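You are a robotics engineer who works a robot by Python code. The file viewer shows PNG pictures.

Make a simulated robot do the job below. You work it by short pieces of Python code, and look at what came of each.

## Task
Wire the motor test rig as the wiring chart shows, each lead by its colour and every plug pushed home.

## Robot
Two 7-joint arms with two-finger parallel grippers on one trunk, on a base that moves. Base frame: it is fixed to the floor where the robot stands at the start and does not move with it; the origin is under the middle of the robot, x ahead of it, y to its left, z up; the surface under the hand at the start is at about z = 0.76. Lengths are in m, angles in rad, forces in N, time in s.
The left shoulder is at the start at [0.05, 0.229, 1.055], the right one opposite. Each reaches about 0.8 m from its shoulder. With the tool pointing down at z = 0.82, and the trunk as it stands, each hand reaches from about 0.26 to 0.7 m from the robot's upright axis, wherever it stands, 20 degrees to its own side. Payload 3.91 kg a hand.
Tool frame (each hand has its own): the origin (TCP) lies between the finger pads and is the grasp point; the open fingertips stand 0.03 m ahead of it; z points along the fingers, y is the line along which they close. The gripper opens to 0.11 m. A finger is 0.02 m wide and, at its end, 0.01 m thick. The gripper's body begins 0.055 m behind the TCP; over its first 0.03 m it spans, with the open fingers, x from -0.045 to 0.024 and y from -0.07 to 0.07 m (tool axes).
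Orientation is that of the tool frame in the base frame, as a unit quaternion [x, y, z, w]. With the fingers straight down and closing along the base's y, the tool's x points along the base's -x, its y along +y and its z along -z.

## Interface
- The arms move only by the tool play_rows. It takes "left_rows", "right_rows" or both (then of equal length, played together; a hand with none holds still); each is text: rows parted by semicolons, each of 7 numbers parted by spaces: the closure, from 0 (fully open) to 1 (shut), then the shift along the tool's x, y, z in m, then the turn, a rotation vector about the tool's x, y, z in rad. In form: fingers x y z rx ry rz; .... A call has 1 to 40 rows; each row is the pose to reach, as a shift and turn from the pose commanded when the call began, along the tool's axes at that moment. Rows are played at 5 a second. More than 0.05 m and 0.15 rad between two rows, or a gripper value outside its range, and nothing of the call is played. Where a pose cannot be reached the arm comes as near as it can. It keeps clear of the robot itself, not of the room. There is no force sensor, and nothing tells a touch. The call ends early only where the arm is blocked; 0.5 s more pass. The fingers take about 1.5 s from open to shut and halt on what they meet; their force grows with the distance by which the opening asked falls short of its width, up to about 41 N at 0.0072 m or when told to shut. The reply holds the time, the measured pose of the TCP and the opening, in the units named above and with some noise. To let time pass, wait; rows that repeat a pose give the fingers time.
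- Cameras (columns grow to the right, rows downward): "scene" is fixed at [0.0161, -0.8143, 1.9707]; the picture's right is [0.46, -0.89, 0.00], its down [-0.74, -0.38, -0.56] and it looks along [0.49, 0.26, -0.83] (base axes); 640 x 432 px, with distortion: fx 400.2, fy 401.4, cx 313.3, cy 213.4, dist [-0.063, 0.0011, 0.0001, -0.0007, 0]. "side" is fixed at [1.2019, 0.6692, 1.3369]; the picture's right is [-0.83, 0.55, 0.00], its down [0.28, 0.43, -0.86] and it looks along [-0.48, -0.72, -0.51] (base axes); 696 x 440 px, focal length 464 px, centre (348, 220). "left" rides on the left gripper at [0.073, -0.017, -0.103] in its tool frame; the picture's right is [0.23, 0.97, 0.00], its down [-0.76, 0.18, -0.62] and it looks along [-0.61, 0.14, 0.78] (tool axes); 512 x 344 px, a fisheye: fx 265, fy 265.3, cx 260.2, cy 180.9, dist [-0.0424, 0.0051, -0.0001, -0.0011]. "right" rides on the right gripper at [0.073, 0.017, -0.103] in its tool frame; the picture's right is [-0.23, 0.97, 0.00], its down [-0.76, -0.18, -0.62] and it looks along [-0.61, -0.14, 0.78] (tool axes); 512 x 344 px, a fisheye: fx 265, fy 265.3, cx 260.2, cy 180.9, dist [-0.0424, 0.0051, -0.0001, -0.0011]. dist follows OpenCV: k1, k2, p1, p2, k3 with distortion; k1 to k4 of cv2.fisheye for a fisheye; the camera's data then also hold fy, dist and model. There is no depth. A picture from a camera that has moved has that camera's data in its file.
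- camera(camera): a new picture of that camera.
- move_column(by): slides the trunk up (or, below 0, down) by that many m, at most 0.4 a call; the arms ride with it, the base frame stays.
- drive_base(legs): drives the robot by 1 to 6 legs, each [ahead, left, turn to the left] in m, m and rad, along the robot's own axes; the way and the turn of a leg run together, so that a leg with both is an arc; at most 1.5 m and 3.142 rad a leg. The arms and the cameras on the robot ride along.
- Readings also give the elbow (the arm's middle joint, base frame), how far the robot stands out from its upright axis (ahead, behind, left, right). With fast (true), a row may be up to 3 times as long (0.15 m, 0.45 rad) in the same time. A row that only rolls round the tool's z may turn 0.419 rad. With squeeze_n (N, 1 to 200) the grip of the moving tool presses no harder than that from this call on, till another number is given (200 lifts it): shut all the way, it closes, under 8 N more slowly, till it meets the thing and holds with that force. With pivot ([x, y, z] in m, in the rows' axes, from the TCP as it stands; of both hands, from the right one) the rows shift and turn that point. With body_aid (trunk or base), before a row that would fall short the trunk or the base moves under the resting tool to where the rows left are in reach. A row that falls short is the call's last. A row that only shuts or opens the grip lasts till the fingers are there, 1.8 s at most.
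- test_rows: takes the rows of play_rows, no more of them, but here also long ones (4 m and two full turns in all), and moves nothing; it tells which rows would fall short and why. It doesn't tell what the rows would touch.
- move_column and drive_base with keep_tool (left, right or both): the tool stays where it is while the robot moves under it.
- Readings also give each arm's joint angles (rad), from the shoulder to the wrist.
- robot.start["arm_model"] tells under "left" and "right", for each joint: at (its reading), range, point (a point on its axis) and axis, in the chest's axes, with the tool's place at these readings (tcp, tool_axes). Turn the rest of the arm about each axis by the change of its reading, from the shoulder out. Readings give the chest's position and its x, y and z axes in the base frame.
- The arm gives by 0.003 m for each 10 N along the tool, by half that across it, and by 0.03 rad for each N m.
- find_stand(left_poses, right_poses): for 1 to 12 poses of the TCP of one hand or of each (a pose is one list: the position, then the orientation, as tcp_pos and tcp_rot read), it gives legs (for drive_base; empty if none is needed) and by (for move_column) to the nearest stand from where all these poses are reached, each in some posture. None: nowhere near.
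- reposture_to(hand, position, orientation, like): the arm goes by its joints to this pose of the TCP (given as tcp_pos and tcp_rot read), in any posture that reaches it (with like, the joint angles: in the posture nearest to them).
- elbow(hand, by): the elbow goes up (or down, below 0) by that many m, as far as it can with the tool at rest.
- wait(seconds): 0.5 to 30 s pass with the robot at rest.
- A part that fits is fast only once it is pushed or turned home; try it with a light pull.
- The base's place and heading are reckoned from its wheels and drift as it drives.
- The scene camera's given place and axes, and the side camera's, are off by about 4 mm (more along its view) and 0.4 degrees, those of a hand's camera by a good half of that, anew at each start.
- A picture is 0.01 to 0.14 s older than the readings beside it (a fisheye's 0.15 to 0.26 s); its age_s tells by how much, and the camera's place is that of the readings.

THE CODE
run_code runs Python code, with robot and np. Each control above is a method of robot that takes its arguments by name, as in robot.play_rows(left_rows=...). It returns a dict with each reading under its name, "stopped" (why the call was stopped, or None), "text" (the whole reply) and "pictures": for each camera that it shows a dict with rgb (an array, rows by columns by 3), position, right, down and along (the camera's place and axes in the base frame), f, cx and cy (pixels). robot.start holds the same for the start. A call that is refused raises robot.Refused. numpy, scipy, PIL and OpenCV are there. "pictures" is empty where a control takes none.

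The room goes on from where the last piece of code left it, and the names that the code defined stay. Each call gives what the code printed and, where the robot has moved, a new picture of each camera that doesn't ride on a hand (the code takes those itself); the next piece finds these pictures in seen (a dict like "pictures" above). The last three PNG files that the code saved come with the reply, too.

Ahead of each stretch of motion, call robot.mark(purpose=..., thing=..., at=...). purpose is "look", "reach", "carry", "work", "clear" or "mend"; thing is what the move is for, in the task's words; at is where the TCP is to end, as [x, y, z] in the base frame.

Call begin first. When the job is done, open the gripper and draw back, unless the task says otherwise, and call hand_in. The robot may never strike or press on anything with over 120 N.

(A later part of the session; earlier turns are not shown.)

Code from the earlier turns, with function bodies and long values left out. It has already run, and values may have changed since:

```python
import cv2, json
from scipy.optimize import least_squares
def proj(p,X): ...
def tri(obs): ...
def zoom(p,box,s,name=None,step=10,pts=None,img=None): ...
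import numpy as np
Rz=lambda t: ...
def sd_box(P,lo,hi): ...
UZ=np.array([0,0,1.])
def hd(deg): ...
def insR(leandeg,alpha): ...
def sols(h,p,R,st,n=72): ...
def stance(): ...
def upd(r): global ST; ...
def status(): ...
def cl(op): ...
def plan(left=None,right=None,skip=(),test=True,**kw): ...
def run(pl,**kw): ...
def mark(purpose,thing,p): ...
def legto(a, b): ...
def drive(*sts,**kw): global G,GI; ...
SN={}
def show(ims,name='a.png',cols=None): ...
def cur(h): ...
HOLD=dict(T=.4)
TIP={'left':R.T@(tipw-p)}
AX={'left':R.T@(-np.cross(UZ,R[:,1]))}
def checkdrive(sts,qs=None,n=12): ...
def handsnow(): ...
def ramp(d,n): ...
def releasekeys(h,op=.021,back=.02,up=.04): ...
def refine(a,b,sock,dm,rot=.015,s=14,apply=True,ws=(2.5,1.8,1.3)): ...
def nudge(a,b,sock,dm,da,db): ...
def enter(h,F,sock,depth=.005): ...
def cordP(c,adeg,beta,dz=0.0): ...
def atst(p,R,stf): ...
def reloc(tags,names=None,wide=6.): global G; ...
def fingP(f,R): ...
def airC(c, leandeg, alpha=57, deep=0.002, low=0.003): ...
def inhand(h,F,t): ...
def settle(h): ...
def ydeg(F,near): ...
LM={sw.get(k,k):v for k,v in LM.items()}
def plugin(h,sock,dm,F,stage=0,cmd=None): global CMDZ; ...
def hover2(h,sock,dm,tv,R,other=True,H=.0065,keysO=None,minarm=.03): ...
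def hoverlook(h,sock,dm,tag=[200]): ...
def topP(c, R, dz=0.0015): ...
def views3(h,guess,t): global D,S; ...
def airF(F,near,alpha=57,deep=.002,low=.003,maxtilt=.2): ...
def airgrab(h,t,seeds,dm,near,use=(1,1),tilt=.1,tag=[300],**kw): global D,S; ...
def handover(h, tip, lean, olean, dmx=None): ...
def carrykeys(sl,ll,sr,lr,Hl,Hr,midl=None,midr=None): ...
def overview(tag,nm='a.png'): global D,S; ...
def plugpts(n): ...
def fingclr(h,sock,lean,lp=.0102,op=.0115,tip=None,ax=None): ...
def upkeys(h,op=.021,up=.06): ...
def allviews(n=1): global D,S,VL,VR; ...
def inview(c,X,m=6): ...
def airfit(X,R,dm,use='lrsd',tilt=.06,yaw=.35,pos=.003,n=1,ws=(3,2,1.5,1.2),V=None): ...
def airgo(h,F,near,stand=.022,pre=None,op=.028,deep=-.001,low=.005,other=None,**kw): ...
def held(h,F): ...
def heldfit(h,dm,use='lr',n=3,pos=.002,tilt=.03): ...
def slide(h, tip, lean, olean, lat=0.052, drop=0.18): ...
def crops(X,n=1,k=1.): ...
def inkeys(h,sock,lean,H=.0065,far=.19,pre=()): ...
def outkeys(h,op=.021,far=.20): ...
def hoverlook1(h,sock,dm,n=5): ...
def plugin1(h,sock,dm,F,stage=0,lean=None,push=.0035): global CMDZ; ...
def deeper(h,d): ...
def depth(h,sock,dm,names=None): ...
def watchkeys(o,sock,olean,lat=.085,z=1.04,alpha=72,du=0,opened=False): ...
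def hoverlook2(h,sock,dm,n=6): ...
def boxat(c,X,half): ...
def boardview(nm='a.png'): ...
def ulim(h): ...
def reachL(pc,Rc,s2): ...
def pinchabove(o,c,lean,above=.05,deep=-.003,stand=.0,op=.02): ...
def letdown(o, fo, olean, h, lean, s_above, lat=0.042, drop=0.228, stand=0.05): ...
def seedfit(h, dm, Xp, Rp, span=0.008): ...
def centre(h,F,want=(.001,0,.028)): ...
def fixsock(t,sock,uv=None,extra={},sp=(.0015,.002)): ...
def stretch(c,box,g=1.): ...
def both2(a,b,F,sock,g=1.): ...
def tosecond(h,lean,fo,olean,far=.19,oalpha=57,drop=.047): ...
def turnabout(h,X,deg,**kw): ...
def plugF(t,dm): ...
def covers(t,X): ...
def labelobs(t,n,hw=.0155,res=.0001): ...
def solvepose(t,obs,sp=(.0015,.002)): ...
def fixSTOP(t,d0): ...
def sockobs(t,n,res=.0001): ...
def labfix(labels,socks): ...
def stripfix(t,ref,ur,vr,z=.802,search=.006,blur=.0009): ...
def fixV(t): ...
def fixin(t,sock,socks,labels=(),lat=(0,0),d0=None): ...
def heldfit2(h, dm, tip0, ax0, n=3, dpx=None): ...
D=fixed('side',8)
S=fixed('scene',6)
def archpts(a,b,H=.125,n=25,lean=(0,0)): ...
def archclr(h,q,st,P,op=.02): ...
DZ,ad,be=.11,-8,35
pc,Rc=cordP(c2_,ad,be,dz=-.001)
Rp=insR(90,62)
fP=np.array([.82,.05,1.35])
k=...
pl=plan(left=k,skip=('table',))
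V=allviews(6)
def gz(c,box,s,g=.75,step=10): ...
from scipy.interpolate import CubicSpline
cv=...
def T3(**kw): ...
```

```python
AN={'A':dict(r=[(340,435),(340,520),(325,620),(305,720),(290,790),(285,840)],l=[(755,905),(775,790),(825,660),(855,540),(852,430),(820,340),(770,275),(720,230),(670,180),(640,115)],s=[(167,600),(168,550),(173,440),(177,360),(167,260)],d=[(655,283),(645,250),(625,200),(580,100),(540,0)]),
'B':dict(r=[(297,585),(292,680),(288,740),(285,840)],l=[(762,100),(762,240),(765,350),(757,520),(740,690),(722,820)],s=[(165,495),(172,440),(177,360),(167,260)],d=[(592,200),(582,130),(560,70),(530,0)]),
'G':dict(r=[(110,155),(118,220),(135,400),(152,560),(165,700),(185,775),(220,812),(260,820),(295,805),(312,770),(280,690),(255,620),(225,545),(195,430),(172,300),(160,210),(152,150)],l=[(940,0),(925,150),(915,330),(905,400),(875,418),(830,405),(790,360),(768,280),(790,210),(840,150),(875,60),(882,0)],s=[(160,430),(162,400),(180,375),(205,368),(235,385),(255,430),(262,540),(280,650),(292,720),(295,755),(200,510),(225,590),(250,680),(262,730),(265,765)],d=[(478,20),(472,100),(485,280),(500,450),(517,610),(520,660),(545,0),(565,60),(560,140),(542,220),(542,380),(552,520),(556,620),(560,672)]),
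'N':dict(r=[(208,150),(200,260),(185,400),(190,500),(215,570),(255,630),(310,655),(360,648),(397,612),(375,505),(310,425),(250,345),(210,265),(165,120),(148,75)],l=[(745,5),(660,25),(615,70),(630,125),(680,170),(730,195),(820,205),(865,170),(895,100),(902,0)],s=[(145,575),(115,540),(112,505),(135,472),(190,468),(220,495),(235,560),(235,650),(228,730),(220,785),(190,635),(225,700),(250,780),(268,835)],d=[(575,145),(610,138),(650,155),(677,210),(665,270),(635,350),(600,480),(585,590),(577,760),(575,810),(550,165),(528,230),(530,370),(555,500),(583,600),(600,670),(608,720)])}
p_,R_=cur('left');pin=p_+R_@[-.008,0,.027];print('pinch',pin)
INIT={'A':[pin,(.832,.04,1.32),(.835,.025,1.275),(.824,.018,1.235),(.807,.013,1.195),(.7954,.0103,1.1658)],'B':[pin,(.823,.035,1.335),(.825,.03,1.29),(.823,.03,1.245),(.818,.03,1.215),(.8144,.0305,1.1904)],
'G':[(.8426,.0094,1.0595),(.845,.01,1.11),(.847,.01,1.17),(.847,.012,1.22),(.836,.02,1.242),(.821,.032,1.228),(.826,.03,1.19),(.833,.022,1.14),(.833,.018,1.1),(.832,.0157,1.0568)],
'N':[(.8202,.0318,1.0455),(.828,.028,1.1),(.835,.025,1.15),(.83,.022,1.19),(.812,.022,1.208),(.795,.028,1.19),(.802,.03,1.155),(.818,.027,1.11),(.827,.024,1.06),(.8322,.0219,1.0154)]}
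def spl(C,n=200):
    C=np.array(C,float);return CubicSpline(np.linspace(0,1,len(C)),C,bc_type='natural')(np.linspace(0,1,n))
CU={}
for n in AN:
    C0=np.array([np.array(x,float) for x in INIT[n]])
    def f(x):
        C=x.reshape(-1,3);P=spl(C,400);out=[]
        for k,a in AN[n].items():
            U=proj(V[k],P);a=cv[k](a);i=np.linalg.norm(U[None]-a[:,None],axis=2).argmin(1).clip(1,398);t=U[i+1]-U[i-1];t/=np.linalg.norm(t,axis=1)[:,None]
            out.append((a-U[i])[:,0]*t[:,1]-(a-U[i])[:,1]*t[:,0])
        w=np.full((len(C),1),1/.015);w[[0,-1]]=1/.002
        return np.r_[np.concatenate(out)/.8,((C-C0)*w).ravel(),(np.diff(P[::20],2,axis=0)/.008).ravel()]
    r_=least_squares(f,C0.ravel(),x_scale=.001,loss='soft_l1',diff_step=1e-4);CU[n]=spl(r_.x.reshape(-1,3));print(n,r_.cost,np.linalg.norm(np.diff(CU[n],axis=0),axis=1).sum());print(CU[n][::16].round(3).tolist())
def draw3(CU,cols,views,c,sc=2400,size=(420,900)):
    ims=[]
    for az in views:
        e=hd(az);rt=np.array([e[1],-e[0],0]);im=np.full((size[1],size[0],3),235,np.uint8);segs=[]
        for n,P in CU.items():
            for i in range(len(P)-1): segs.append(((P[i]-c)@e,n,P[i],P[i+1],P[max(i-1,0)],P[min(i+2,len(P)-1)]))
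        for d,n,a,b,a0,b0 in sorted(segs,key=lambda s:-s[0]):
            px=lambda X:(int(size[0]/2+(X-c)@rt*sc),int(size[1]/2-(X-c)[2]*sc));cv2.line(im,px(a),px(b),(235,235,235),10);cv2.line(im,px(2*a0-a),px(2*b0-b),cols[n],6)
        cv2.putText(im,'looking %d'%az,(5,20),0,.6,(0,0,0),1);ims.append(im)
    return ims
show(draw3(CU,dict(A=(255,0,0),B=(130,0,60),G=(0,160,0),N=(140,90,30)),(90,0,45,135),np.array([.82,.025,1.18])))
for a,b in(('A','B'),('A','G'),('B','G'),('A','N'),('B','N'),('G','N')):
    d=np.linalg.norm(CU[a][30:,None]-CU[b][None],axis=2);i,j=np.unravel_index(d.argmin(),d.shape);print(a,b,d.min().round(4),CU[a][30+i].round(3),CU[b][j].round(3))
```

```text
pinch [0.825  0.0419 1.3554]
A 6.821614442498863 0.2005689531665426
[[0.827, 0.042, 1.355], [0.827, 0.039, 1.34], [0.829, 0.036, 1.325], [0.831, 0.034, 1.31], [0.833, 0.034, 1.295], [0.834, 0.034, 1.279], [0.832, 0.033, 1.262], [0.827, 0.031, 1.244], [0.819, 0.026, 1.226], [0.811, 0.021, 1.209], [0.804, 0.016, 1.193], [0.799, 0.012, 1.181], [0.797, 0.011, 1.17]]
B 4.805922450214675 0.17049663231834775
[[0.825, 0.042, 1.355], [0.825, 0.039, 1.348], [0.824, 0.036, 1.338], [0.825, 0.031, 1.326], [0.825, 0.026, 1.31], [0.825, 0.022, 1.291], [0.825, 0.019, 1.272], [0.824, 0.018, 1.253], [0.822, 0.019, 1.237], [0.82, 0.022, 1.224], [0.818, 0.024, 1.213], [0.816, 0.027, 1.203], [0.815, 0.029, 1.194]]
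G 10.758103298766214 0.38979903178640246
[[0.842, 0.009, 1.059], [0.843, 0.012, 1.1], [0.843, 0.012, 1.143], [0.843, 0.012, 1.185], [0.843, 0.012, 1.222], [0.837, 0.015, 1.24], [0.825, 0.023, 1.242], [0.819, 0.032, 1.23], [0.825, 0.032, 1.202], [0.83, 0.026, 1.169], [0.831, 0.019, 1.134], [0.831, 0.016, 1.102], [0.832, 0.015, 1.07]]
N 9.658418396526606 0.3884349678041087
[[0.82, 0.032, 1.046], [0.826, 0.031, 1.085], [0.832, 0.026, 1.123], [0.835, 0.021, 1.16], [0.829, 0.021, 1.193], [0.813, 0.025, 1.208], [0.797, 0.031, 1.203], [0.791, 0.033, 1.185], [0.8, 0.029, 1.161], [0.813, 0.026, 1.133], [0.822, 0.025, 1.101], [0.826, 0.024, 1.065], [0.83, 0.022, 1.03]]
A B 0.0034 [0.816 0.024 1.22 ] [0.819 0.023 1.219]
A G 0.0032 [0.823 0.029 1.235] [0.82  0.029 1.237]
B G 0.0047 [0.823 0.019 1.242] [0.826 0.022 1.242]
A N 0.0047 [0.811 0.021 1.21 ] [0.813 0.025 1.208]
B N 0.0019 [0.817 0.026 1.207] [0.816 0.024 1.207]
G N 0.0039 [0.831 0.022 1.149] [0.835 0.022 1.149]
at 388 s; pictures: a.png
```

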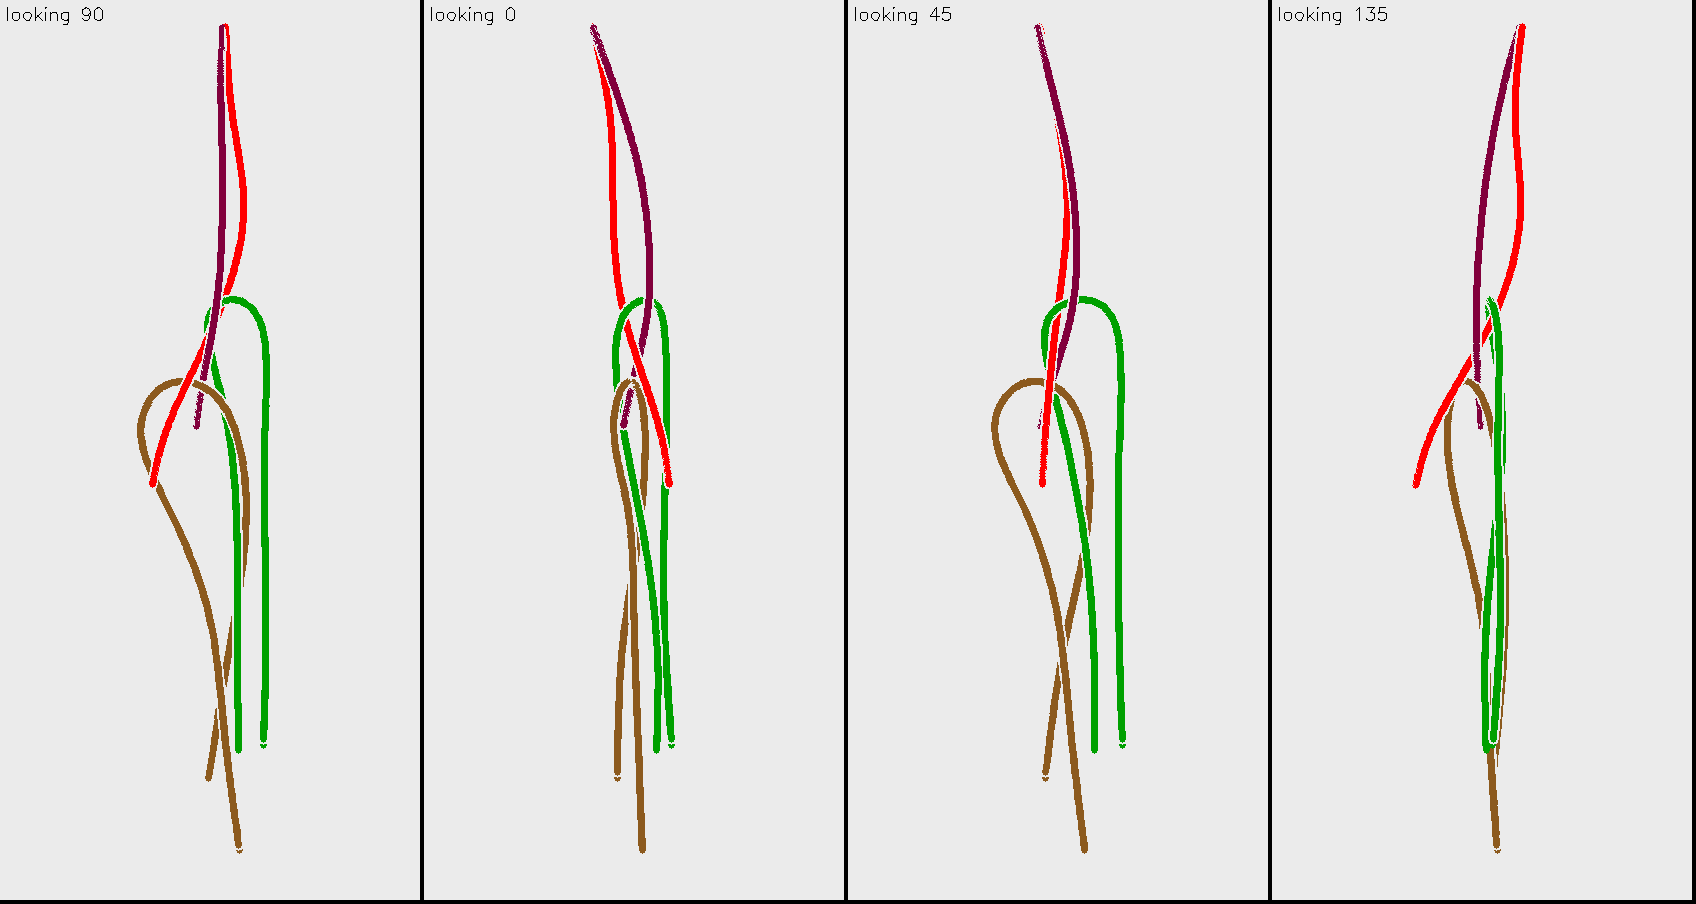

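```python
G1=CU['G'][np.argmin(np.abs(CU['G'][:70,2]-1.205))];print(G1)
ln=-75;Ro=insR(ln,57);fG=G1+hd(ln)*.0
def cordclr(h,p,R,op,P):
    Q=(P-p)@R;Q[:,1]=np.abs(Q[:,1]);return np.minimum(np.minimum(sd_box(Q,[-.01,op/2,-.055],[.01,op/2+.0105,.03]),sd_box(Q,[-.01,op/2,-.055],[.01,op/2+.016,.008])),sd_box(Q,[-.045,-.01,-.1],[.024,.07,-.055])).min()
for ln in(-90,-75,-60):
  for z in(1.19,1.205):
    f=np.r_[G1[:2],z];Ro=insR(ln,57);print(ln,z,{n:round(float(cordclr('right',fingP(f,Ro),Ro,.016,CU[n]))*1e3,1) for n in CU})
ln=-75;Ro=insR(ln,57);fG=np.r_[G1[:2],1.2];pG=fingP(fG,Ro);pL,RL=cur('left');c0=np.array([.83,.02,0])
def pair(c,dz,rot):
    Q=Rz(np.radians(rot));c=np.r_[c,dz];return dict(p=c+Q@(pL-c0),R=Q@RL),dict(p=c+Q@(pG-c0),R=Q@Ro)
for rot in(-30,-45):
  W_=[pair((.825,.16),-.10,rot*.6),pair((.822,.272),-.20,rot),pair((.815,.275),-.245,rot),pair((.77,.275),-.295,rot),pair((.685,.275),-.35,rot)]
  kl=[dict(T=3.)]+[dict(**w[0],T=T) for w,T in zip(W_,(2,1.6,.8,1,1.4))]
  kr=[dict(p=pG,R=Ro,T=3.)]+[dict(**w[1],T=T) for w,T in zip(W_,(2,1.6,.8,1,1.4))]+[dict(p=fingP((.63,.21,.785),insR(-120,57)),R=insR(-120,57),T=2)]
  pl=plan(left=kl,right=kr,test=False)
```

```text
[0.8435 0.0114 1.2052]
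-90 1.19 {'A': 15.8, 'B': 12.7, 'G': 7.5, 'N': 1.3}
-90 1.205 {'A': 12.2, 'B': 8.9, 'G': 7.5, 'N': 8.3}
-75 1.19 {'A': 17.5, 'B': 15.5, 'G': 7.6, 'N': 4.9}
-75 1.205 {'A': 13.2, 'B': 11.4, 'G': 7.7, 'N': 10.7}
-60 1.19 {'A': 19.1, 'B': 19.8, 'G': 7.6, 'N': 7.6}
-60 1.205 {'A': 16.6, 'B': 15.7, 'G': 7.9, 'N': 14.1}
left rows 62 err 0.0002 arm 0.227 wall row 34 hand 0.170 post1 row 51 margin 0.08 j6 qend [ 1.43  1.91 -1.74  1.87  2.01 -1.41 -1.9 ]
right rows 62 err 0.2032 arm 0.044 sign row 43 hand 0.005 tray row 61 margin 0.08 j2 qend [ 0.37 -0.33 -1.54  1.12  0.29 -0.9   0.15]
arms apart 0.083 row 21; tips 0.156..0.244 end 0.244
left rows 62 err 0.0002 arm 0.199 wall row 34 hand 0.169 post1 row 51 margin 0.03 j6 qend [ 1.74  1.83 -1.95  1.82  1.91 -1.59 -2.04]
right rows 62 err 0.1924 arm 0.046 sign row 41 hand 0.005 tray row 61 margin 0.08 j2 qend [ 0.39 -0.33 -1.56  1.14  0.3  -0.88  0.17]
arms apart 0.082 row 21; tips 0.155..0.245 end 0.245
at 388 s; pictures: none, as the robot has not moved
```

```python
def reachH(h,p,R,st):
    Q,m,c=sols(h,p,R,st,36)
    if not len(Q): return (-1,-1)
    ok=(Q[:,4]>-.3)&(Q[:,5]<0.2)&(Q[:,2]<-.9)&(Q[:,2]>-2.1)
    if not ok.any(): return (-1,-1)
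    i=np.argmax(np.where(ok,np.minimum(m,.45)+np.minimum(c,.05)*5,-9));return round(float(m[i]),2),round(float(c[i]),3)
tipK=TIP['left'].copy();print(tipK,AX['left'])
def poses(rot):
    a=pair((.822,.272),-.20,rot);b=pair((.685,.275),-.35,rot);Ri=insR(100,62);Rr=insR(-75+rot,57)
    return [('left',a[0]['p'],a[0]['R']),('right',a[1]['p'],a[1]['R']),('left',b[0]['p'],b[0]['R']),('right',b[1]['p'],b[1]['R']),('right',fingP((.63,.21,.785),Rr),Rr),
     ('left',LM['V+']-Ri@tipK,Ri),('left',LM['sup+']-Ri@tipK,Ri),('right',fingP((.83,-.09,1.05),insR(-100,68)),insR(-100,68)),('left',*cordP((.76,.22),0,25))]
res=[]
for hh in(-.2,0,.15,.3):
  for v0 in(0.,.08,.16,.24):
    st=(ulim(hh)-.01,v0,hh,1.274)
    for rot in(-30,):
        o=[reachH(*x,st) for x in poses(rot)];print(round(st[0],3),v0,hh,rot,[x[0] for x in o],min(x[1] for x in o))
```

```text
[ 0.0134 -0.0001  0.0546] [0.4691 0.     0.8831]
0.327 0.0 -0.2 -30 [0.29, -1, -1, -1, 0.1, 0.81, 0.95, 0.62, 0.67] -1
0.327 0.08 -0.2 -30 [0.45, 0.11, -1, 0.26, 0.46, 0.58, 0.85, 0.49, 0.7] -1
0.327 0.16 -0.2 -30 [0.5, 0.38, 0.4, 0.48, 0.5, 0.39, 0.64, 0.56, 0.7] 0.064
0.327 0.24 -0.2 -30 [0.53, 0.53, 0.42, 0.53, 0.59, -1, 0.44, 0.66, 0.61] -1
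0.358 0.0 0 -30 [0.33, 0.18, 0.56, 0.14, 0.38, 0.58, 0.79, 0.6, 0.71] 0.023
0.358 0.08 0 -30 [0.49, 0.45, 0.49, 0.36, 0.63, 0.43, 0.6, 0.68, 0.75] 0.035
0.358 0.16 0 -30 [0.54, 0.5, 0.45, 0.52, 0.64, 0.12, 0.45, 0.47, 0.69] 0.047
0.358 0.24 0 -30 [0.47, 0.52, 0.48, 0.55, 0.54, -1, 0.08, 0.58, 0.54] -1
0.334 0.0 0.15 -30 [0.34, 0.37, 0.48, 0.28, 0.47, 0.4, 0.46, 0.67, 0.62] 0.022
0.334 0.08 0.15 -30 [0.42, 0.52, 0.52, 0.55, 0.72, 0.12, 0.22, 0.67, 0.73] 0.044
0.334 0.16 0.15 -30 [0.48, 0.55, 0.55, 0.47, 0.61, -1, -1, 0.53, 0.56] -1
0.334 0.24 0.15 -30 [0.5, 0.59, 0.55, 0.51, 0.51, -1, -1, 0.73, 0.4] -1
0.314 0.0 0.3 -30 [-1, 0.51, 0.5, 0.48, 0.56, 0.0, -1, 0.47, 0.47] -1
0.314 0.08 0.3 -30 [0.25, 0.56, 0.55, 0.52, 0.72, -1, -1, 0.5, 0.56] -1
0.314 0.16 0.3 -30 [0.33, 0.61, 0.45, 0.58, 0.56, -1, -1, 0.63, 0.44] -1
0.314 0.24 0.3 -30 [0.22, 0.64, 0.46, 0.46, 0.47, -1, -1, -1, 0.17] -1
at 388 s; pictures: none, as the robot has not moved
```

```python
ln=-72;Ro=insR(ln,57);fG=np.r_[G1[:2],1.203];pG=fingP(fG,Ro)
pl=plan(right=[dict(p=pG+hd(ln)*.045,R=Ro,c=cl(.018),v=.08),dict(p=pG+hd(ln)*.012,v=.05),HOLD],test=False)
assert pl['right']['ck']['err']<.002
mark('mend','green lead, caught on the red lead',pG);run(pl)
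V=allviews(3)
def over(c,box,s,CUs,g=.85):
    im=zoom(stretch(c,box,g),box,s,None,20)
    for n,P in CUs.items():
        for q in proj(c,P[::6]): cv2.circle(im,(int((q[0]-box[0]+.5)*s),int((q[1]-box[1]+.5)*s)),1,(0,255,255),-1)
    return im
show([over(V['r'],(190,0,340,225),3.6,CU),over(V['l'],(225,0,345,130),6,CU),over(V['d'],(240,0,300,135),6,CU)])
```

```text
right rows 14 err 0.0322 arm 0.237 wall row 5 hand 0.209 sign row 0 margin 0.04 j2 qend [ 1.81 -0.36 -1.62  0.5   2.35 -1.53 -1.32]
arms apart 0.091 row 11; tips 0.157..0.187 end 0.157
Traceback (most recent call last):
  File "code207", line 3, in <module>
    assert pl['right']['ck']['err']<.002
           ^^^^^^^^^^^^^^^^^^^^^^^^^^^^^
AssertionError
at 388 s; pictures: none, as the robot has not moved
```

```python
SB=(.34,.09,-.1)
checkdrive([SB]);print(ulim(-.1),legto(np.array(stance()),SB))
st=SB+(1.274,)
for rot in(-15,-30,-45):
  for l0 in(-72,):
    Ro=insR(l0,57);pG=fingP(fG,Ro);print(rot,[reachH(*x,st) for x in poses(rot)])
```

```text
drive worst (0.144, 'thigh+0.06', np.float64(0.18))
0.3518662874028548 [-0.013090938135062756, 0.14270189280388143, 0.24595235550195263]
-15 [(0.46, 0.258), (0.25, 0.103), (0.36, 0.239), (0.33, 0.051), (0.56, 0.057), (0.46, 0.077), (0.7, 0.124), (0.55, 0.19), (0.74, 0.115)]
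-30 [(0.48, 0.226), (0.32, 0.11), (0.47, 0.257), (0.39, 0.043), (0.58, 0.058), (0.46, 0.077), (0.7, 0.124), (0.55, 0.19), (0.74, 0.115)]
-45 [(0.37, 0.198), (0.33, 0.111), (0.51, 0.27), (0.39, 0.04), (0.54, 0.039), (0.46, 0.077), (0.7, 0.124), (0.55, 0.19), (0.74, 0.115)]
at 388 s; pictures: none, as the robot has not moved
```

```python
pL0,RL0=cur('left')
mark('mend','green and brown leads, caught on the red lead: to the free patch',(.82,.29,1.37))
drive(SB);status()
pL,RL=cur('left');Qm=RL@RL0.T;CU2={n:pL+(P-pL0)@Qm.T for n,P in CU.items()}
V=allviews(3)
show([over(V['r'],(190,0,340,225),3.6,CU2),over(V['l'],(200,0,345,130),5,CU2),over(V['d'],(280,0,400,200),4,CU2)])
show([zoom(SN[VL],(0,0,512,344),1.6,None,50),zoom(SN[VR],(0,0,512,344),1.6,None,50)],'b.png')
```

```text
legs [[-0.013, 0.143, 0.246]] now [ 0.3397  0.0808 -0.092   1.2738]
t 389.9 stance [ 0.3397  0.0808 -0.092   1.2738]
left p [0.7968 0.3167 1.3753] z [ 0.114 -0.453 -0.884] x [-0.228  0.854 -0.467] op 0.0022 q [ 2.03  1.03 -1.3   1.54  2.11 -1.81 -0.46] armclr 0.333 wall
right p [0.8124 0.1585 1.2458] z [-0.092  0.536 -0.839] x [ 0.128 -0.83  -0.544] op 0.0339 q [ 1.84  0.1  -1.53  1.22  2.17 -1.28 -0.71] armclr 0.249 sign
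Traceback (most recent call last):
  File "code209", line 6, in <module>
    show([over(V['r'],(190,0,340,225),3.6,CU2),over(V['l'],(200,0,345,130),5,CU2),over(V['d'],(280,0,400,200),4,CU2)])
          ^^^^
NameError: name 'over' is not defined
at 392 s; pictures: scene, side
```

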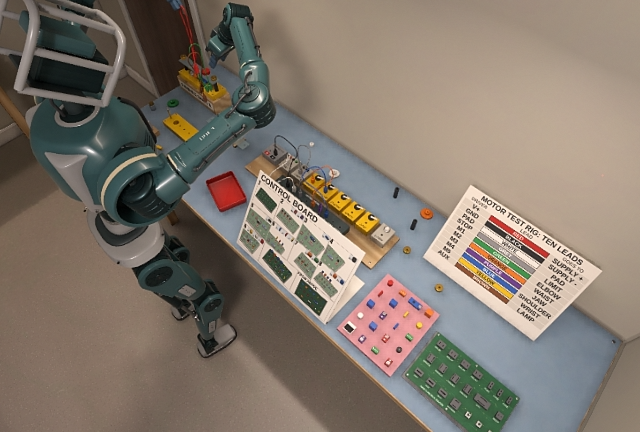

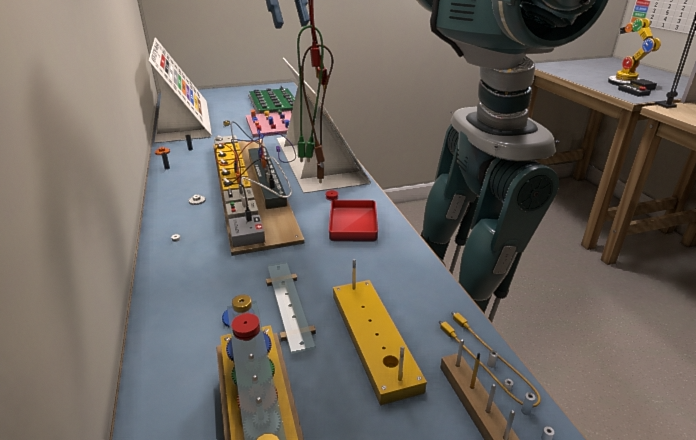

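```python
def over(c,box,s,CUs,g=.85):
    im=zoom(stretch(c,box,g),box,s,None,20)
    for n,P in CUs.items():
        for q in proj(c,P[::6]): cv2.circle(im,(int((q[0]-box[0]+.5)*s),int((q[1]-box[1]+.5)*s)),1,(0,255,255),-1)
    return im
V=allviews(4)
show([over(V['r'],(190,0,340,225),3.6,CU2),over(V['l'],(200,0,345,130),5,CU2),over(V['d'],(270,0,360,200),4.5,CU2)])
show([zoom(SN[VL],(0,0,512,344),1.6,None,50,[proj(V['l'],LM[n]) for n in LM if inview(V['l'],LM[n])]),zoom(SN[VR],(0,0,512,344),1.6,None,50,[proj(V['r'],LM[n]) for n in LM if inview(V['r'],LM[n])])],'b.png')
print(status())
```

```text
t 389.9 stance [ 0.3397  0.0808 -0.092   1.2738]
left p [0.7968 0.3167 1.3753] z [ 0.114 -0.453 -0.884] x [-0.228  0.854 -0.468] op 0.0022 q [ 2.03  1.03 -1.3   1.54  2.11 -1.81 -0.46] armclr 0.333 wall
right p [0.8124 0.1585 1.2458] z [-0.092  0.536 -0.839] x [ 0.128 -0.829 -0.544] op 0.0339 q [ 1.84  0.1  -1.53  1.22  2.17 -1.28 -0.71] armclr 0.249 sign
None
at 393 s; pictures: a.png, b.png
```

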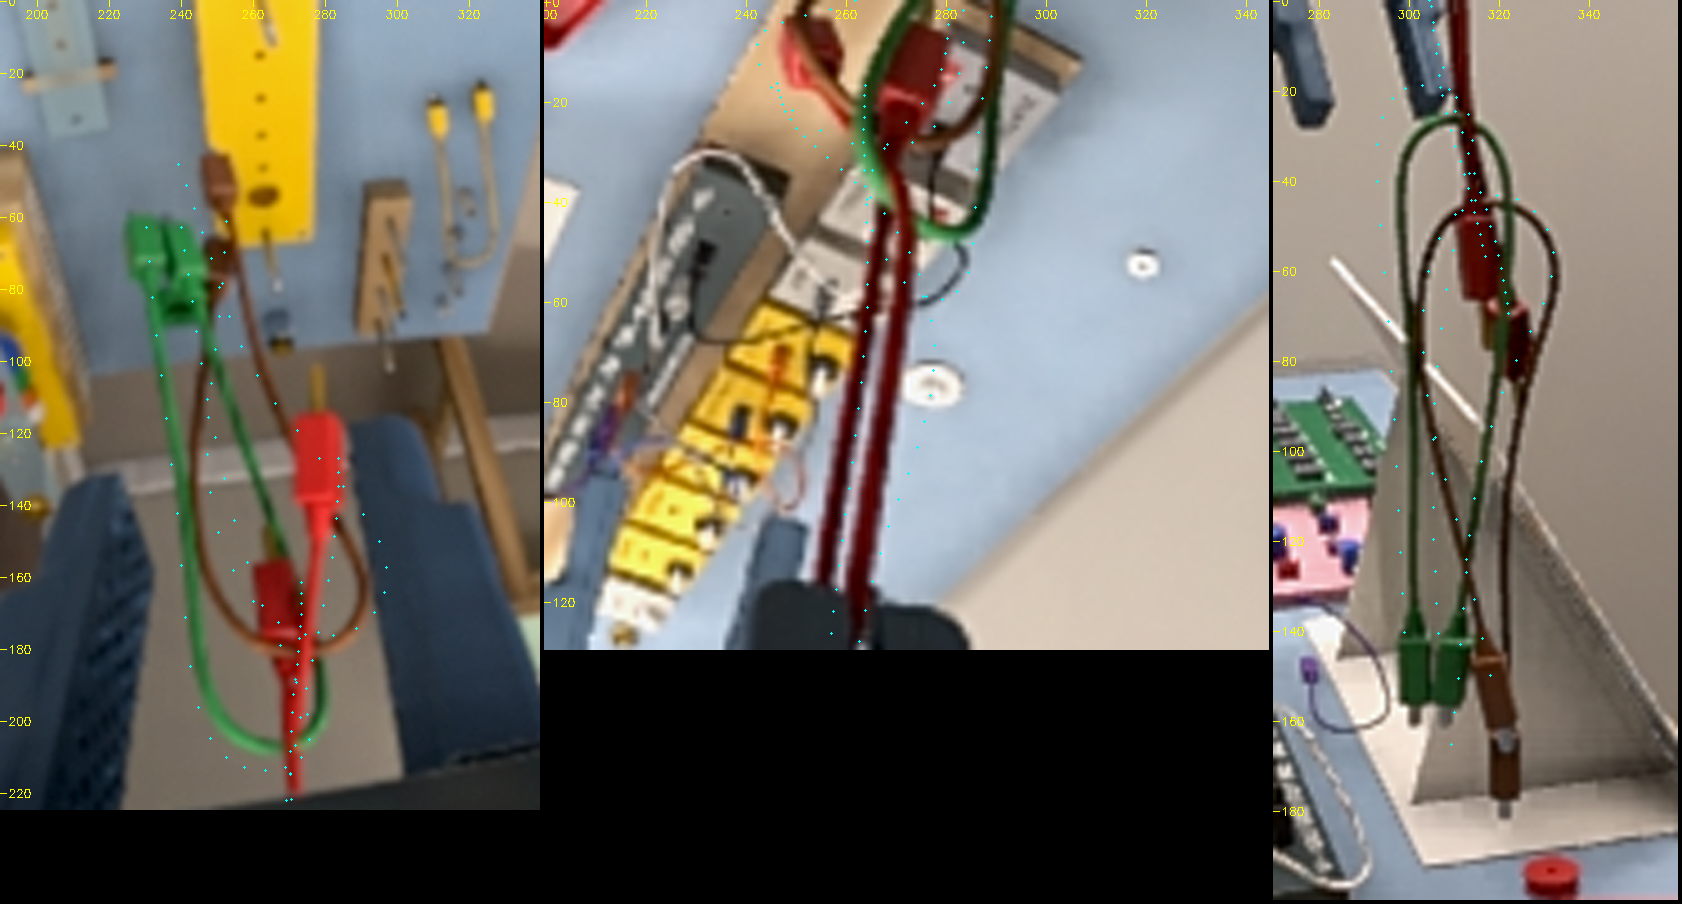

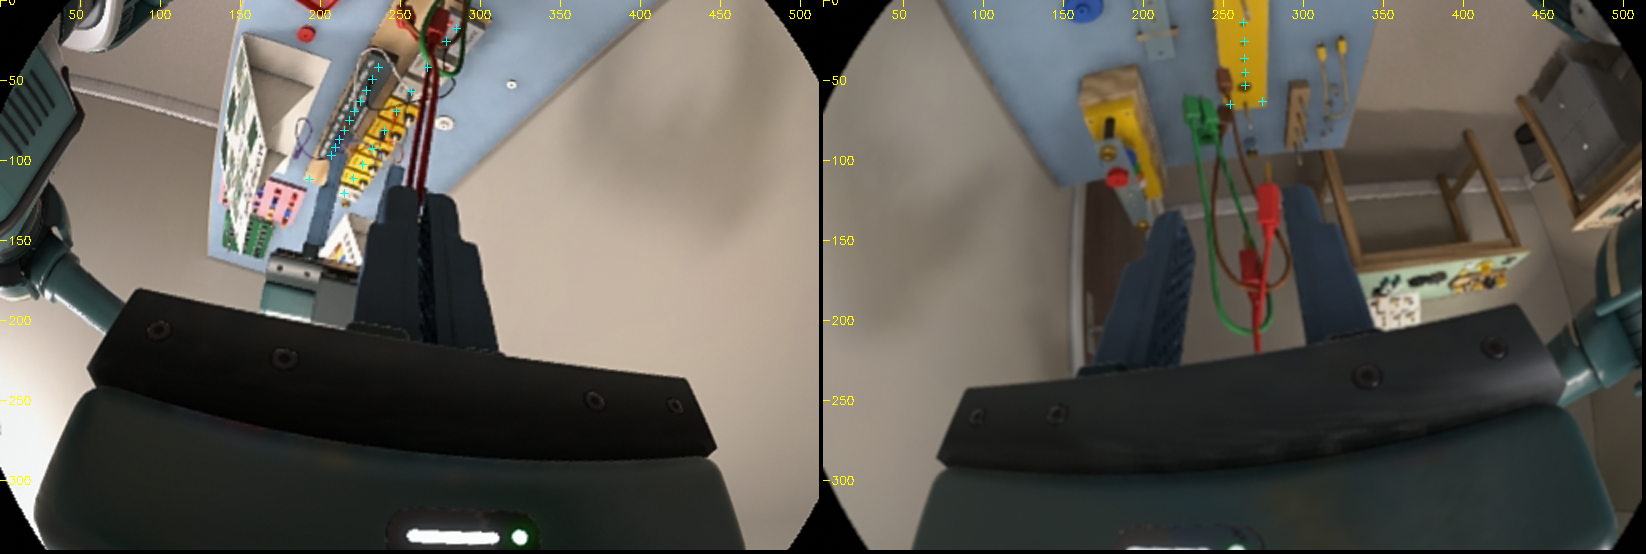

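```python
reloc([VL,VR],names=['yh0','yh1','yh2','yh3','yh4','V+','wrist','jaw','lamp','elbow','M5','AUX'])
pL,RL=cur('left');Qm=RL@RL0.T;CU2={n:pL+(P-pL0)@Qm.T for n,P in CU.items()};print(pL,CU2['N'][-1],CU2['G'][0])
rot=-45;Q=Rz(np.radians(rot));cb=CU2['N'][-1].copy();tg=np.array([.815,.275,.76+.023+.025])
mv=lambda X:tg+(X-cb)@Q.T
pLn,RLn=mv(pL),Q@RL;CU3={n:mv(P) for n,P in CU2.items()}
G1=CU3['G'][np.argmin(np.abs(CU['G'][:70,2]-1.21))];print('G1',G1,'left',pLn)
ln=-100;Ro=insR(ln,57);pG=fingP(G1,Ro)
pl=plan(left=[dict(p=pLn,R=RLn,v=.08,w=.3),HOLD],right=[dict(p=pG+hd(ln)*.05,R=Ro,c=cl(.018),v=.08),HOLD],test=False)
assert max(pl[x]['ck']['err'] for x in pl)<.002
mark('mend','green lead, caught on the red lead',pG);run(pl)
r=upd(robot.wait(seconds=1.))
V=allviews(3)
show([over(V['r'],(190,0,340,225),3.6,CU3),over(V['l'],(200,0,345,130),5,CU3),over(V['d'],(260,110,360,310),4.2,CU3)])
```

```text
reloc moved [-2.4 -3.6 -0.2] n 5 res [0.2 0.  0.2 0.2 0.4]
[0.7945 0.313  1.3753] [0.8111 0.2766 1.0151] [0.8241 0.2672 1.0592]
G1 [0.8196 0.2601 1.0023] left [0.8289 0.3125 1.1682]
left rows 19 err 0.0002 arm 0.234 wall row 15 hand 0.240 wall row 16 margin 0.20 j6 qend [ 1.59  0.99 -1.4   1.47  2.06 -1.72 -1.44]
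right rows 19 err 0.0000 arm 0.165 sign row 16 hand 0.163 sign row 16 margin 0.42 j2 qend [ 1.59  0.02 -1.89  1.36  1.8  -0.7  -0.24]
arms apart 0.117 row 13; tips 0.162..0.185 end 0.169
["left joints allow a turn about the tool's z of: [1.571, -4.538]", "right joints allow a turn about the tool's z of: [3.84, -2.793]"]
left off target [0.6 2.4 0.4] mm [-0.0005  0.0024  0.0016] q [ 1.58  0.99 -1.39  1.47  2.05 -1.72 -1.44] op 0.002
right off target [-1.3  2.5 -1. ] mm [0.     0.0012 0.0019] q [ 1.57  0.02 -1.87  1.36  1.78 -0.71 -0.24] op 0.0189
at 398 s; pictures: scene, side, a.png
```

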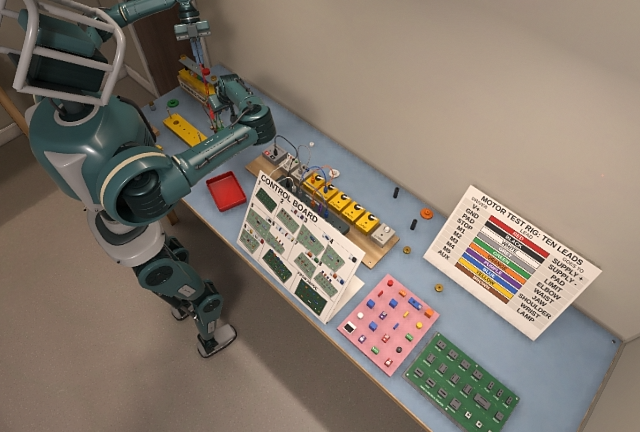

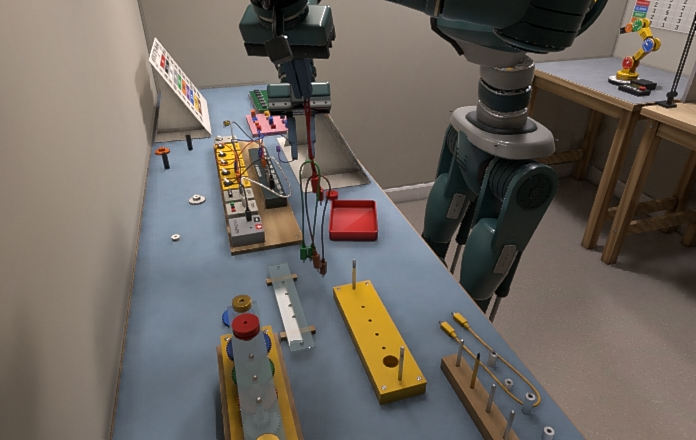

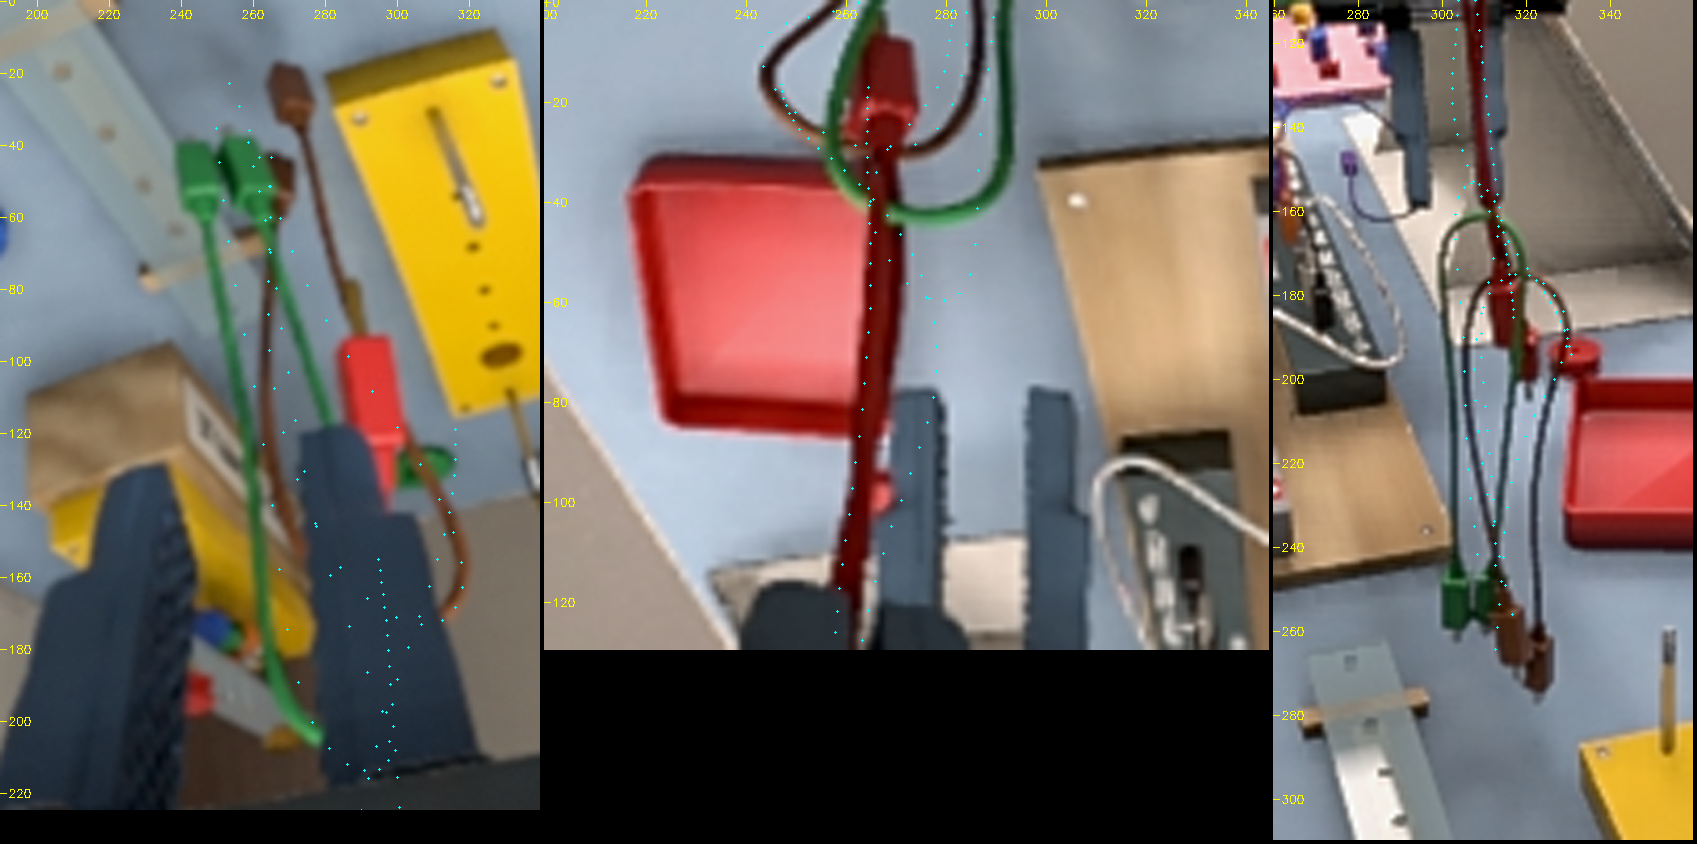

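```python
def fitcord(V,ann,C0,wend=.004,w0=.012):
    C0=np.array(C0,float)
    def f(x):
        C=x.reshape(-1,3);P=spl(C,400);out=[]
        for k,a in ann.items():
            U=proj(V[k],P);a=np.array(a,float);i=np.linalg.norm(U[None]-a[:,None],axis=2).argmin(1).clip(1,398);t=U[i+1]-U[i-1];t/=np.linalg.norm(t,axis=1)[:,None]
            out.append((a-U[i])[:,0]*t[:,1]-(a-U[i])[:,1]*t[:,0])
        w=np.full((len(C),1),1/w0);w[[0,-1]]=1/wend
        return np.r_[np.concatenate(out)/.8,((C-C0)*w).ravel(),(np.diff(P[::20],2,axis=0)/.008).ravel()]
    r_=least_squares(f,C0.ravel(),x_scale=.001,loss='soft_l1',diff_step=1e-4);print('cost',round(r_.cost,1));return spl(r_.x.reshape(-1,3))
def px(P,box,s,x0=0,y0=0): return (np.array(P,float)-[x0,y0]+.5)/s+np.array(box[:2])-.5
br,bl,bd=lambda P:px(P,(190,0),3.6),lambda P:px(P,(200,0),5,544),lambda P:px(P,(260,110),4.2,1273)
idx=np.linspace(0,199,10).astype(int)
CU4=dict(CU3)
CU4['G']=fitcord(V,dict(r=br([(198,175),(205,215),(225,330),(245,460),(255,560),(265,660),(285,715),(320,738),(248,175),(285,290),(325,410)]),l=bl([(1005,0),(1008,120),(1000,175),(975,205),(930,217),(890,212),(850,190),(833,140),(845,70),(880,0)]),d=bd([(1455,600),(1450,420),(1445,310),(1447,245),(1475,215),(1510,235),(1520,270),(1515,370),(1500,520),(1490,595)])),CU3['G'][idx]-UZ*.012,.01)
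CU4['N']=fitcord(V,dict(r=br([(278,180),(270,300),(268,420),(285,510),(305,570),(447,610),(462,560),(440,490),(410,435),(335,280),(310,170),(292,95)]),l=bl([(978,0),(975,70),(960,125),(925,150),(810,135),(768,85),(790,35),(835,0)]),d=bd([(1490,280),(1468,320),(1468,420),(1485,520),(1510,635),(1545,280),(1567,320),(1555,400),(1536,520),(1538,665)])),CU3['N'][idx],.01)
for n in 'GN': print(n,CU4[n][::12].round(3).tolist())
for ln in(-100,-90,-80):
  for z in(.97,.985,1.0):
    g_=CU4['G'][np.argmin(np.abs(CU4['G'][:80,2]-z))];Ro=insR(ln,57);print(ln,g_.round(4),{n:round(float(cordclr('right',fingP(g_,Ro),Ro,.016,CU4[n]))*1e3,1) for n in CU4})
show([over(V['r'],(190,0,340,225),3.6,CU4),over(V['l'],(200,0,345,130),5,CU4),over(V['d'],(260,110,360,310),4.2,CU4)])
```

```text
cost 13.4
cost 13.2
G [[0.827, 0.258, 0.84], [0.826, 0.264, 0.87], [0.826, 0.268, 0.902], [0.826, 0.27, 0.936], [0.828, 0.273, 0.968], [0.83, 0.278, 0.996], [0.83, 0.28, 1.015], [0.824, 0.281, 1.024], [0.813, 0.283, 1.025], [0.803, 0.287, 1.018], [0.8, 0.294, 1.001], [0.804, 0.3, 0.977], [0.808, 0.299, 0.951], [0.812, 0.294, 0.926], [0.813, 0.289, 0.9], [0.814, 0.283, 0.875], [0.815, 0.276, 0.851]]
N [[0.802, 0.301, 0.842], [0.814, 0.298, 0.873], [0.822, 0.293, 0.903], [0.823, 0.284, 0.931], [0.822, 0.277, 0.958], [0.819, 0.276, 0.982], [0.811, 0.28, 0.997], [0.799, 0.287, 1.002], [0.789, 0.296, 0.996], [0.785, 0.301, 0.983], [0.787, 0.298, 0.965], [0.791, 0.295, 0.944], [0.795, 0.296, 0.921], [0.8, 0.297, 0.892], [0.807, 0.291, 0.86], [0.811, 0.285, 0.836], [0.81, 0.285, 0.824]]
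-100 [0.8283 0.2736 0.971 ] {'A': 14.5, 'B': 7.6, 'G': 7.1, 'N': -1.7}
-100 [0.8296 0.2759 0.9854] {'A': 9.5, 'B': 6.4, 'G': 7.5, 'N': -4.9}
-100 [0.8305 0.2784 0.9999] {'A': 6.6, 'B': 1.3, 'G': 4.3, 'N': 1.4}
-90 [0.8283 0.2736 0.971 ] {'A': 17.9, 'B': 11.2, 'G': 6.6, 'N': -1.3}
-90 [0.8296 0.2759 0.9854] {'A': 13.5, 'B': 8.4, 'G': 7.0, 'N': -4.5}
-90 [0.8305 0.2784 0.9999] {'A': 8.7, 'B': 4.4, 'G': 5.3, 'N': 3.1}
-80 [0.8283 0.2736 0.971 ] {'A': 19.9, 'B': 14.2, 'G': 6.2, 'N': -0.4}
-80 [0.8296 0.2759 0.9854] {'A': 16.7, 'B': 9.5, 'G': 6.6, 'N': -2.9}
-80 [0.8305 0.2784 0.9999] {'A': 10.2, 'B': 6.9, 'G': 6.1, 'N': 4.7}
at 398 s; pictures: a.png
```

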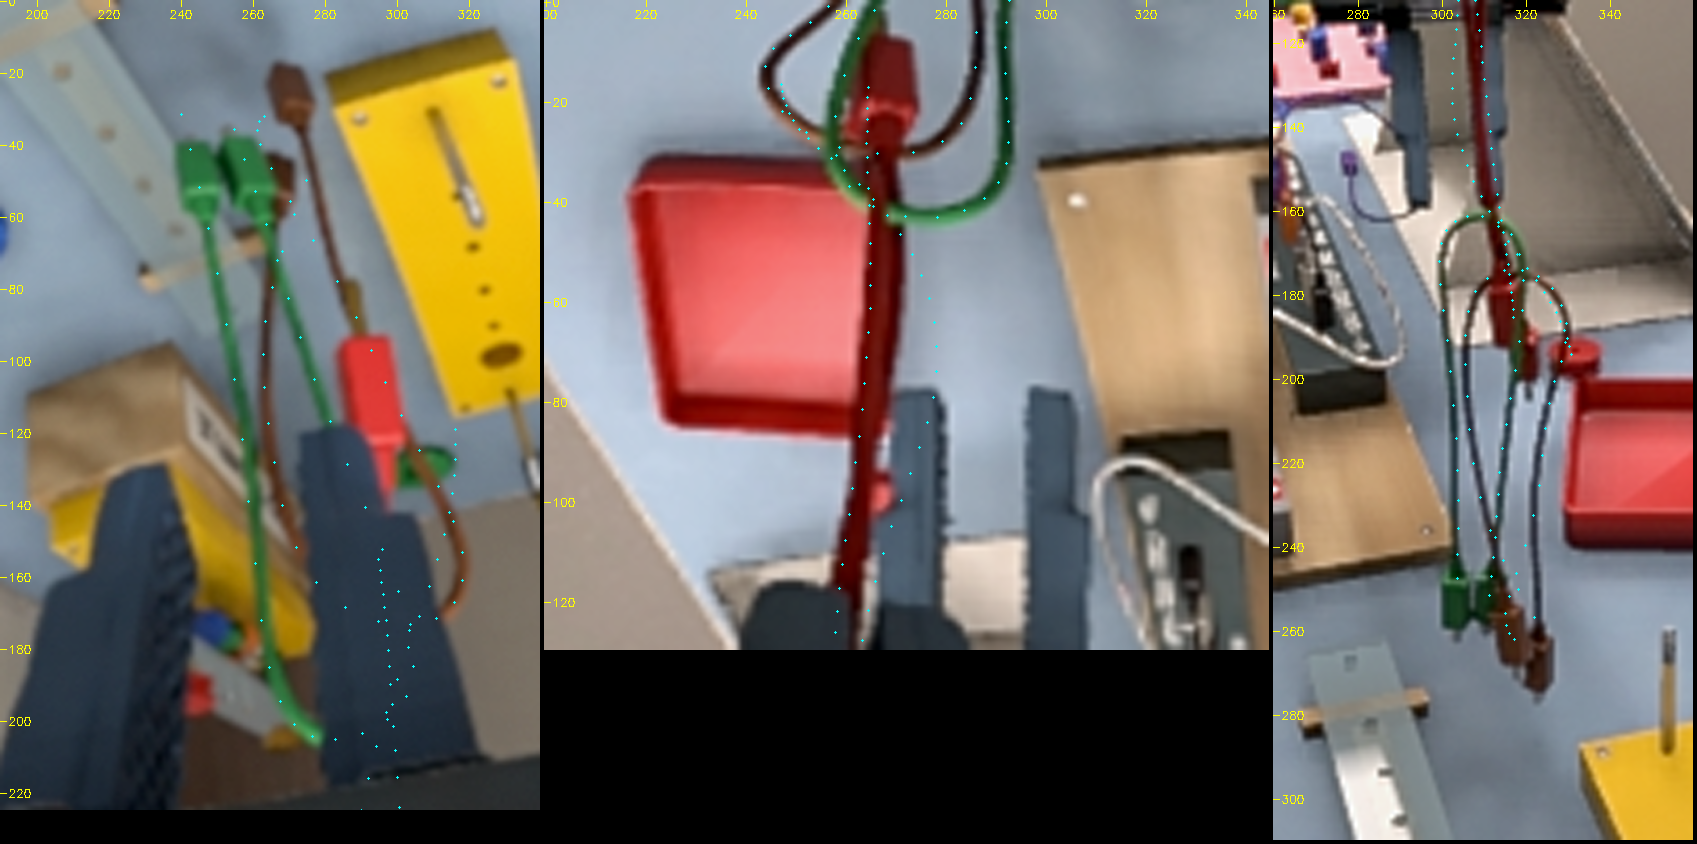

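```python
cvv=dict(r=br,l=bl,d=bd)
def T4(**kw):
    X,e=tri([(V[k],cvv[k](v)) for k,v in kw.items()]);return X.round(4),np.round(e,1).tolist()
print('G1 plug',T4(r=(198,177),d=(1455,602)))
print('G2 plug',T4(r=(248,175),d=(1489,595)))
print('N2 plug',T4(r=(292,95),d=(1538,667)))
print('N1 plug',T4(r=(274,185),d=(1510,637)))
print('A plug',T4(r=(371,392),d=(1526,355)))
print('B plug',T4(l=(882,78),d=(1503,315)))
print('G apex',T4(l=(930,217),d=(1480,215)))
print('N apex',T4(l=(885,152),d=(1512,274)))
show([zoom(stretch(S,(195,90,245,160),.9),(195,90,245,160),12,None,10,proj(S,CU4['G'][::10])),zoom(stretch(S,(195,90,245,160),.9),(195,90,245,160),12,None,10)])
```

```text
G1 plug (array([0.8326, 0.2821, 0.8442]), [[-0.4, 0.1], [0.2, 0.0]])
G2 plug (array([0.8178, 0.2859, 0.8474]), [[-0.6, 0.1], [0.3, -0.0]])
N2 plug (array([0.7985, 0.2912, 0.8077]), [[-0.3, 0.0], [0.2, -0.0]])
N1 plug (array([0.8137, 0.304 , 0.8365]), [[-0.2, 0.0], [0.1, -0.0]])
A plug (array([0.7937, 0.2674, 0.9529]), [[0.1, -0.0], [-0.1, 0.0]])
B plug (array([0.8083, 0.2934, 0.9864]), [[0.3, -0.0], [0.2, -0.0]])
G apex (array([0.8154, 0.2814, 1.0251]), [[-2.0, 0.3], [-1.1, 0.2]])
N apex (array([0.8037, 0.2815, 0.9977]), [[-2.2, 0.4], [-1.3, 0.3]])
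at 398 s; pictures: a.png
```

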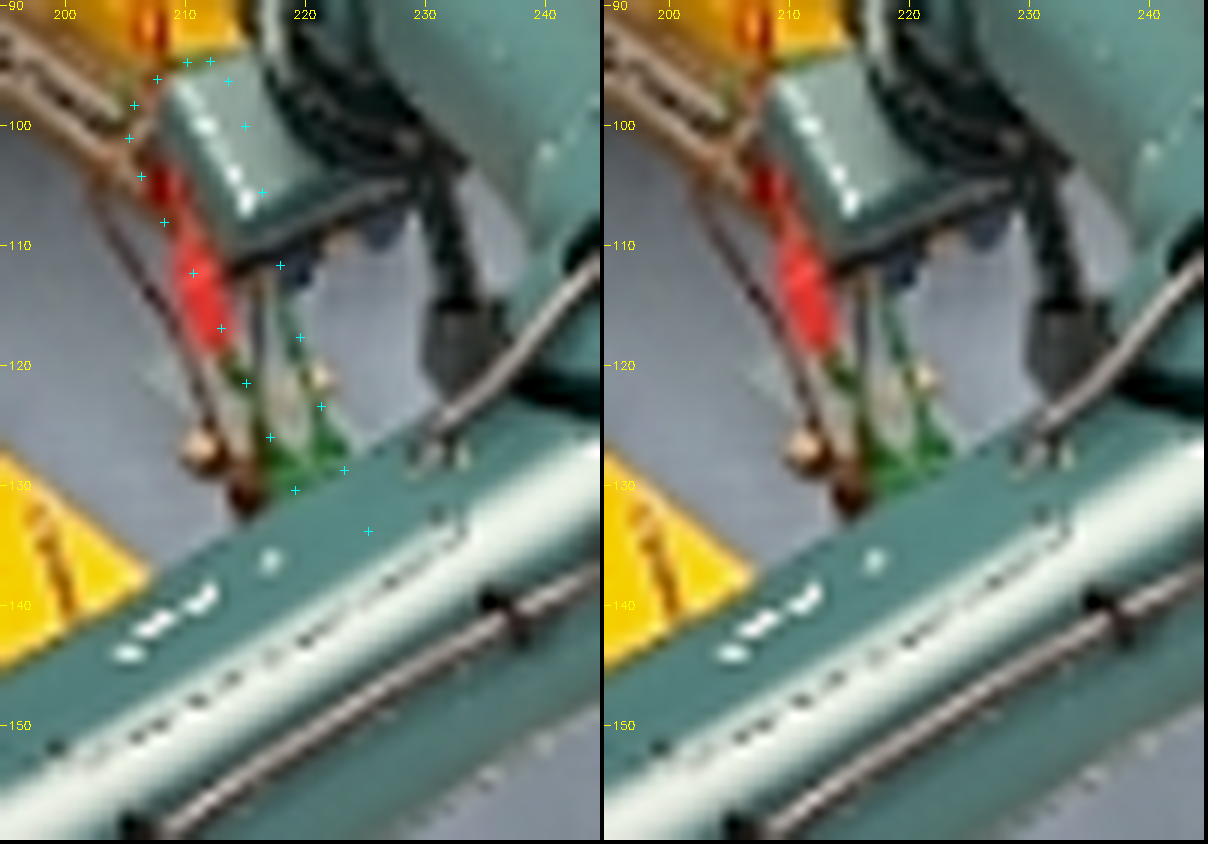

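```python
ln=-80;Ro=insR(ln,57);fG=np.array([.8325,.279,1.004]);pG=fingP(fG,Ro)
pl=plan(right=[dict(p=pG+hd(ln)*.025,R=Ro,c=cl(.016),v=.06),dict(p=pG,v=.04),HOLD],test=False)
assert pl['right']['ck']['err']<.002;run(pl)
V=allviews(3)
show([over(V['r'],(190,0,340,225),3.6,{}),over(V['l'],(220,0,330,110),7,{}),over(V['d'],(280,120,350,230),7,{})])
```

```text
right rows 13 err 0.0002 arm 0.129 sign row 5 hand 0.165 sign row 0 margin 0.08 j2 qend [ 1.42 -0.32 -1.68  0.69  2.   -1.06 -0.97]
arms apart 0.060 row 10; tips 0.142..0.170 end 0.142
["right joints allow a turn about the tool's z of: [4.189, -2.094]"]
right off target [-1.2 -1.1  0.4] mm [ 0.0011 -0.0027 -0.0024] q [ 1.42 -0.31 -1.65  0.71  1.97 -1.06 -0.96] op 0.0167
at 401 s; pictures: scene, side, a.png
```

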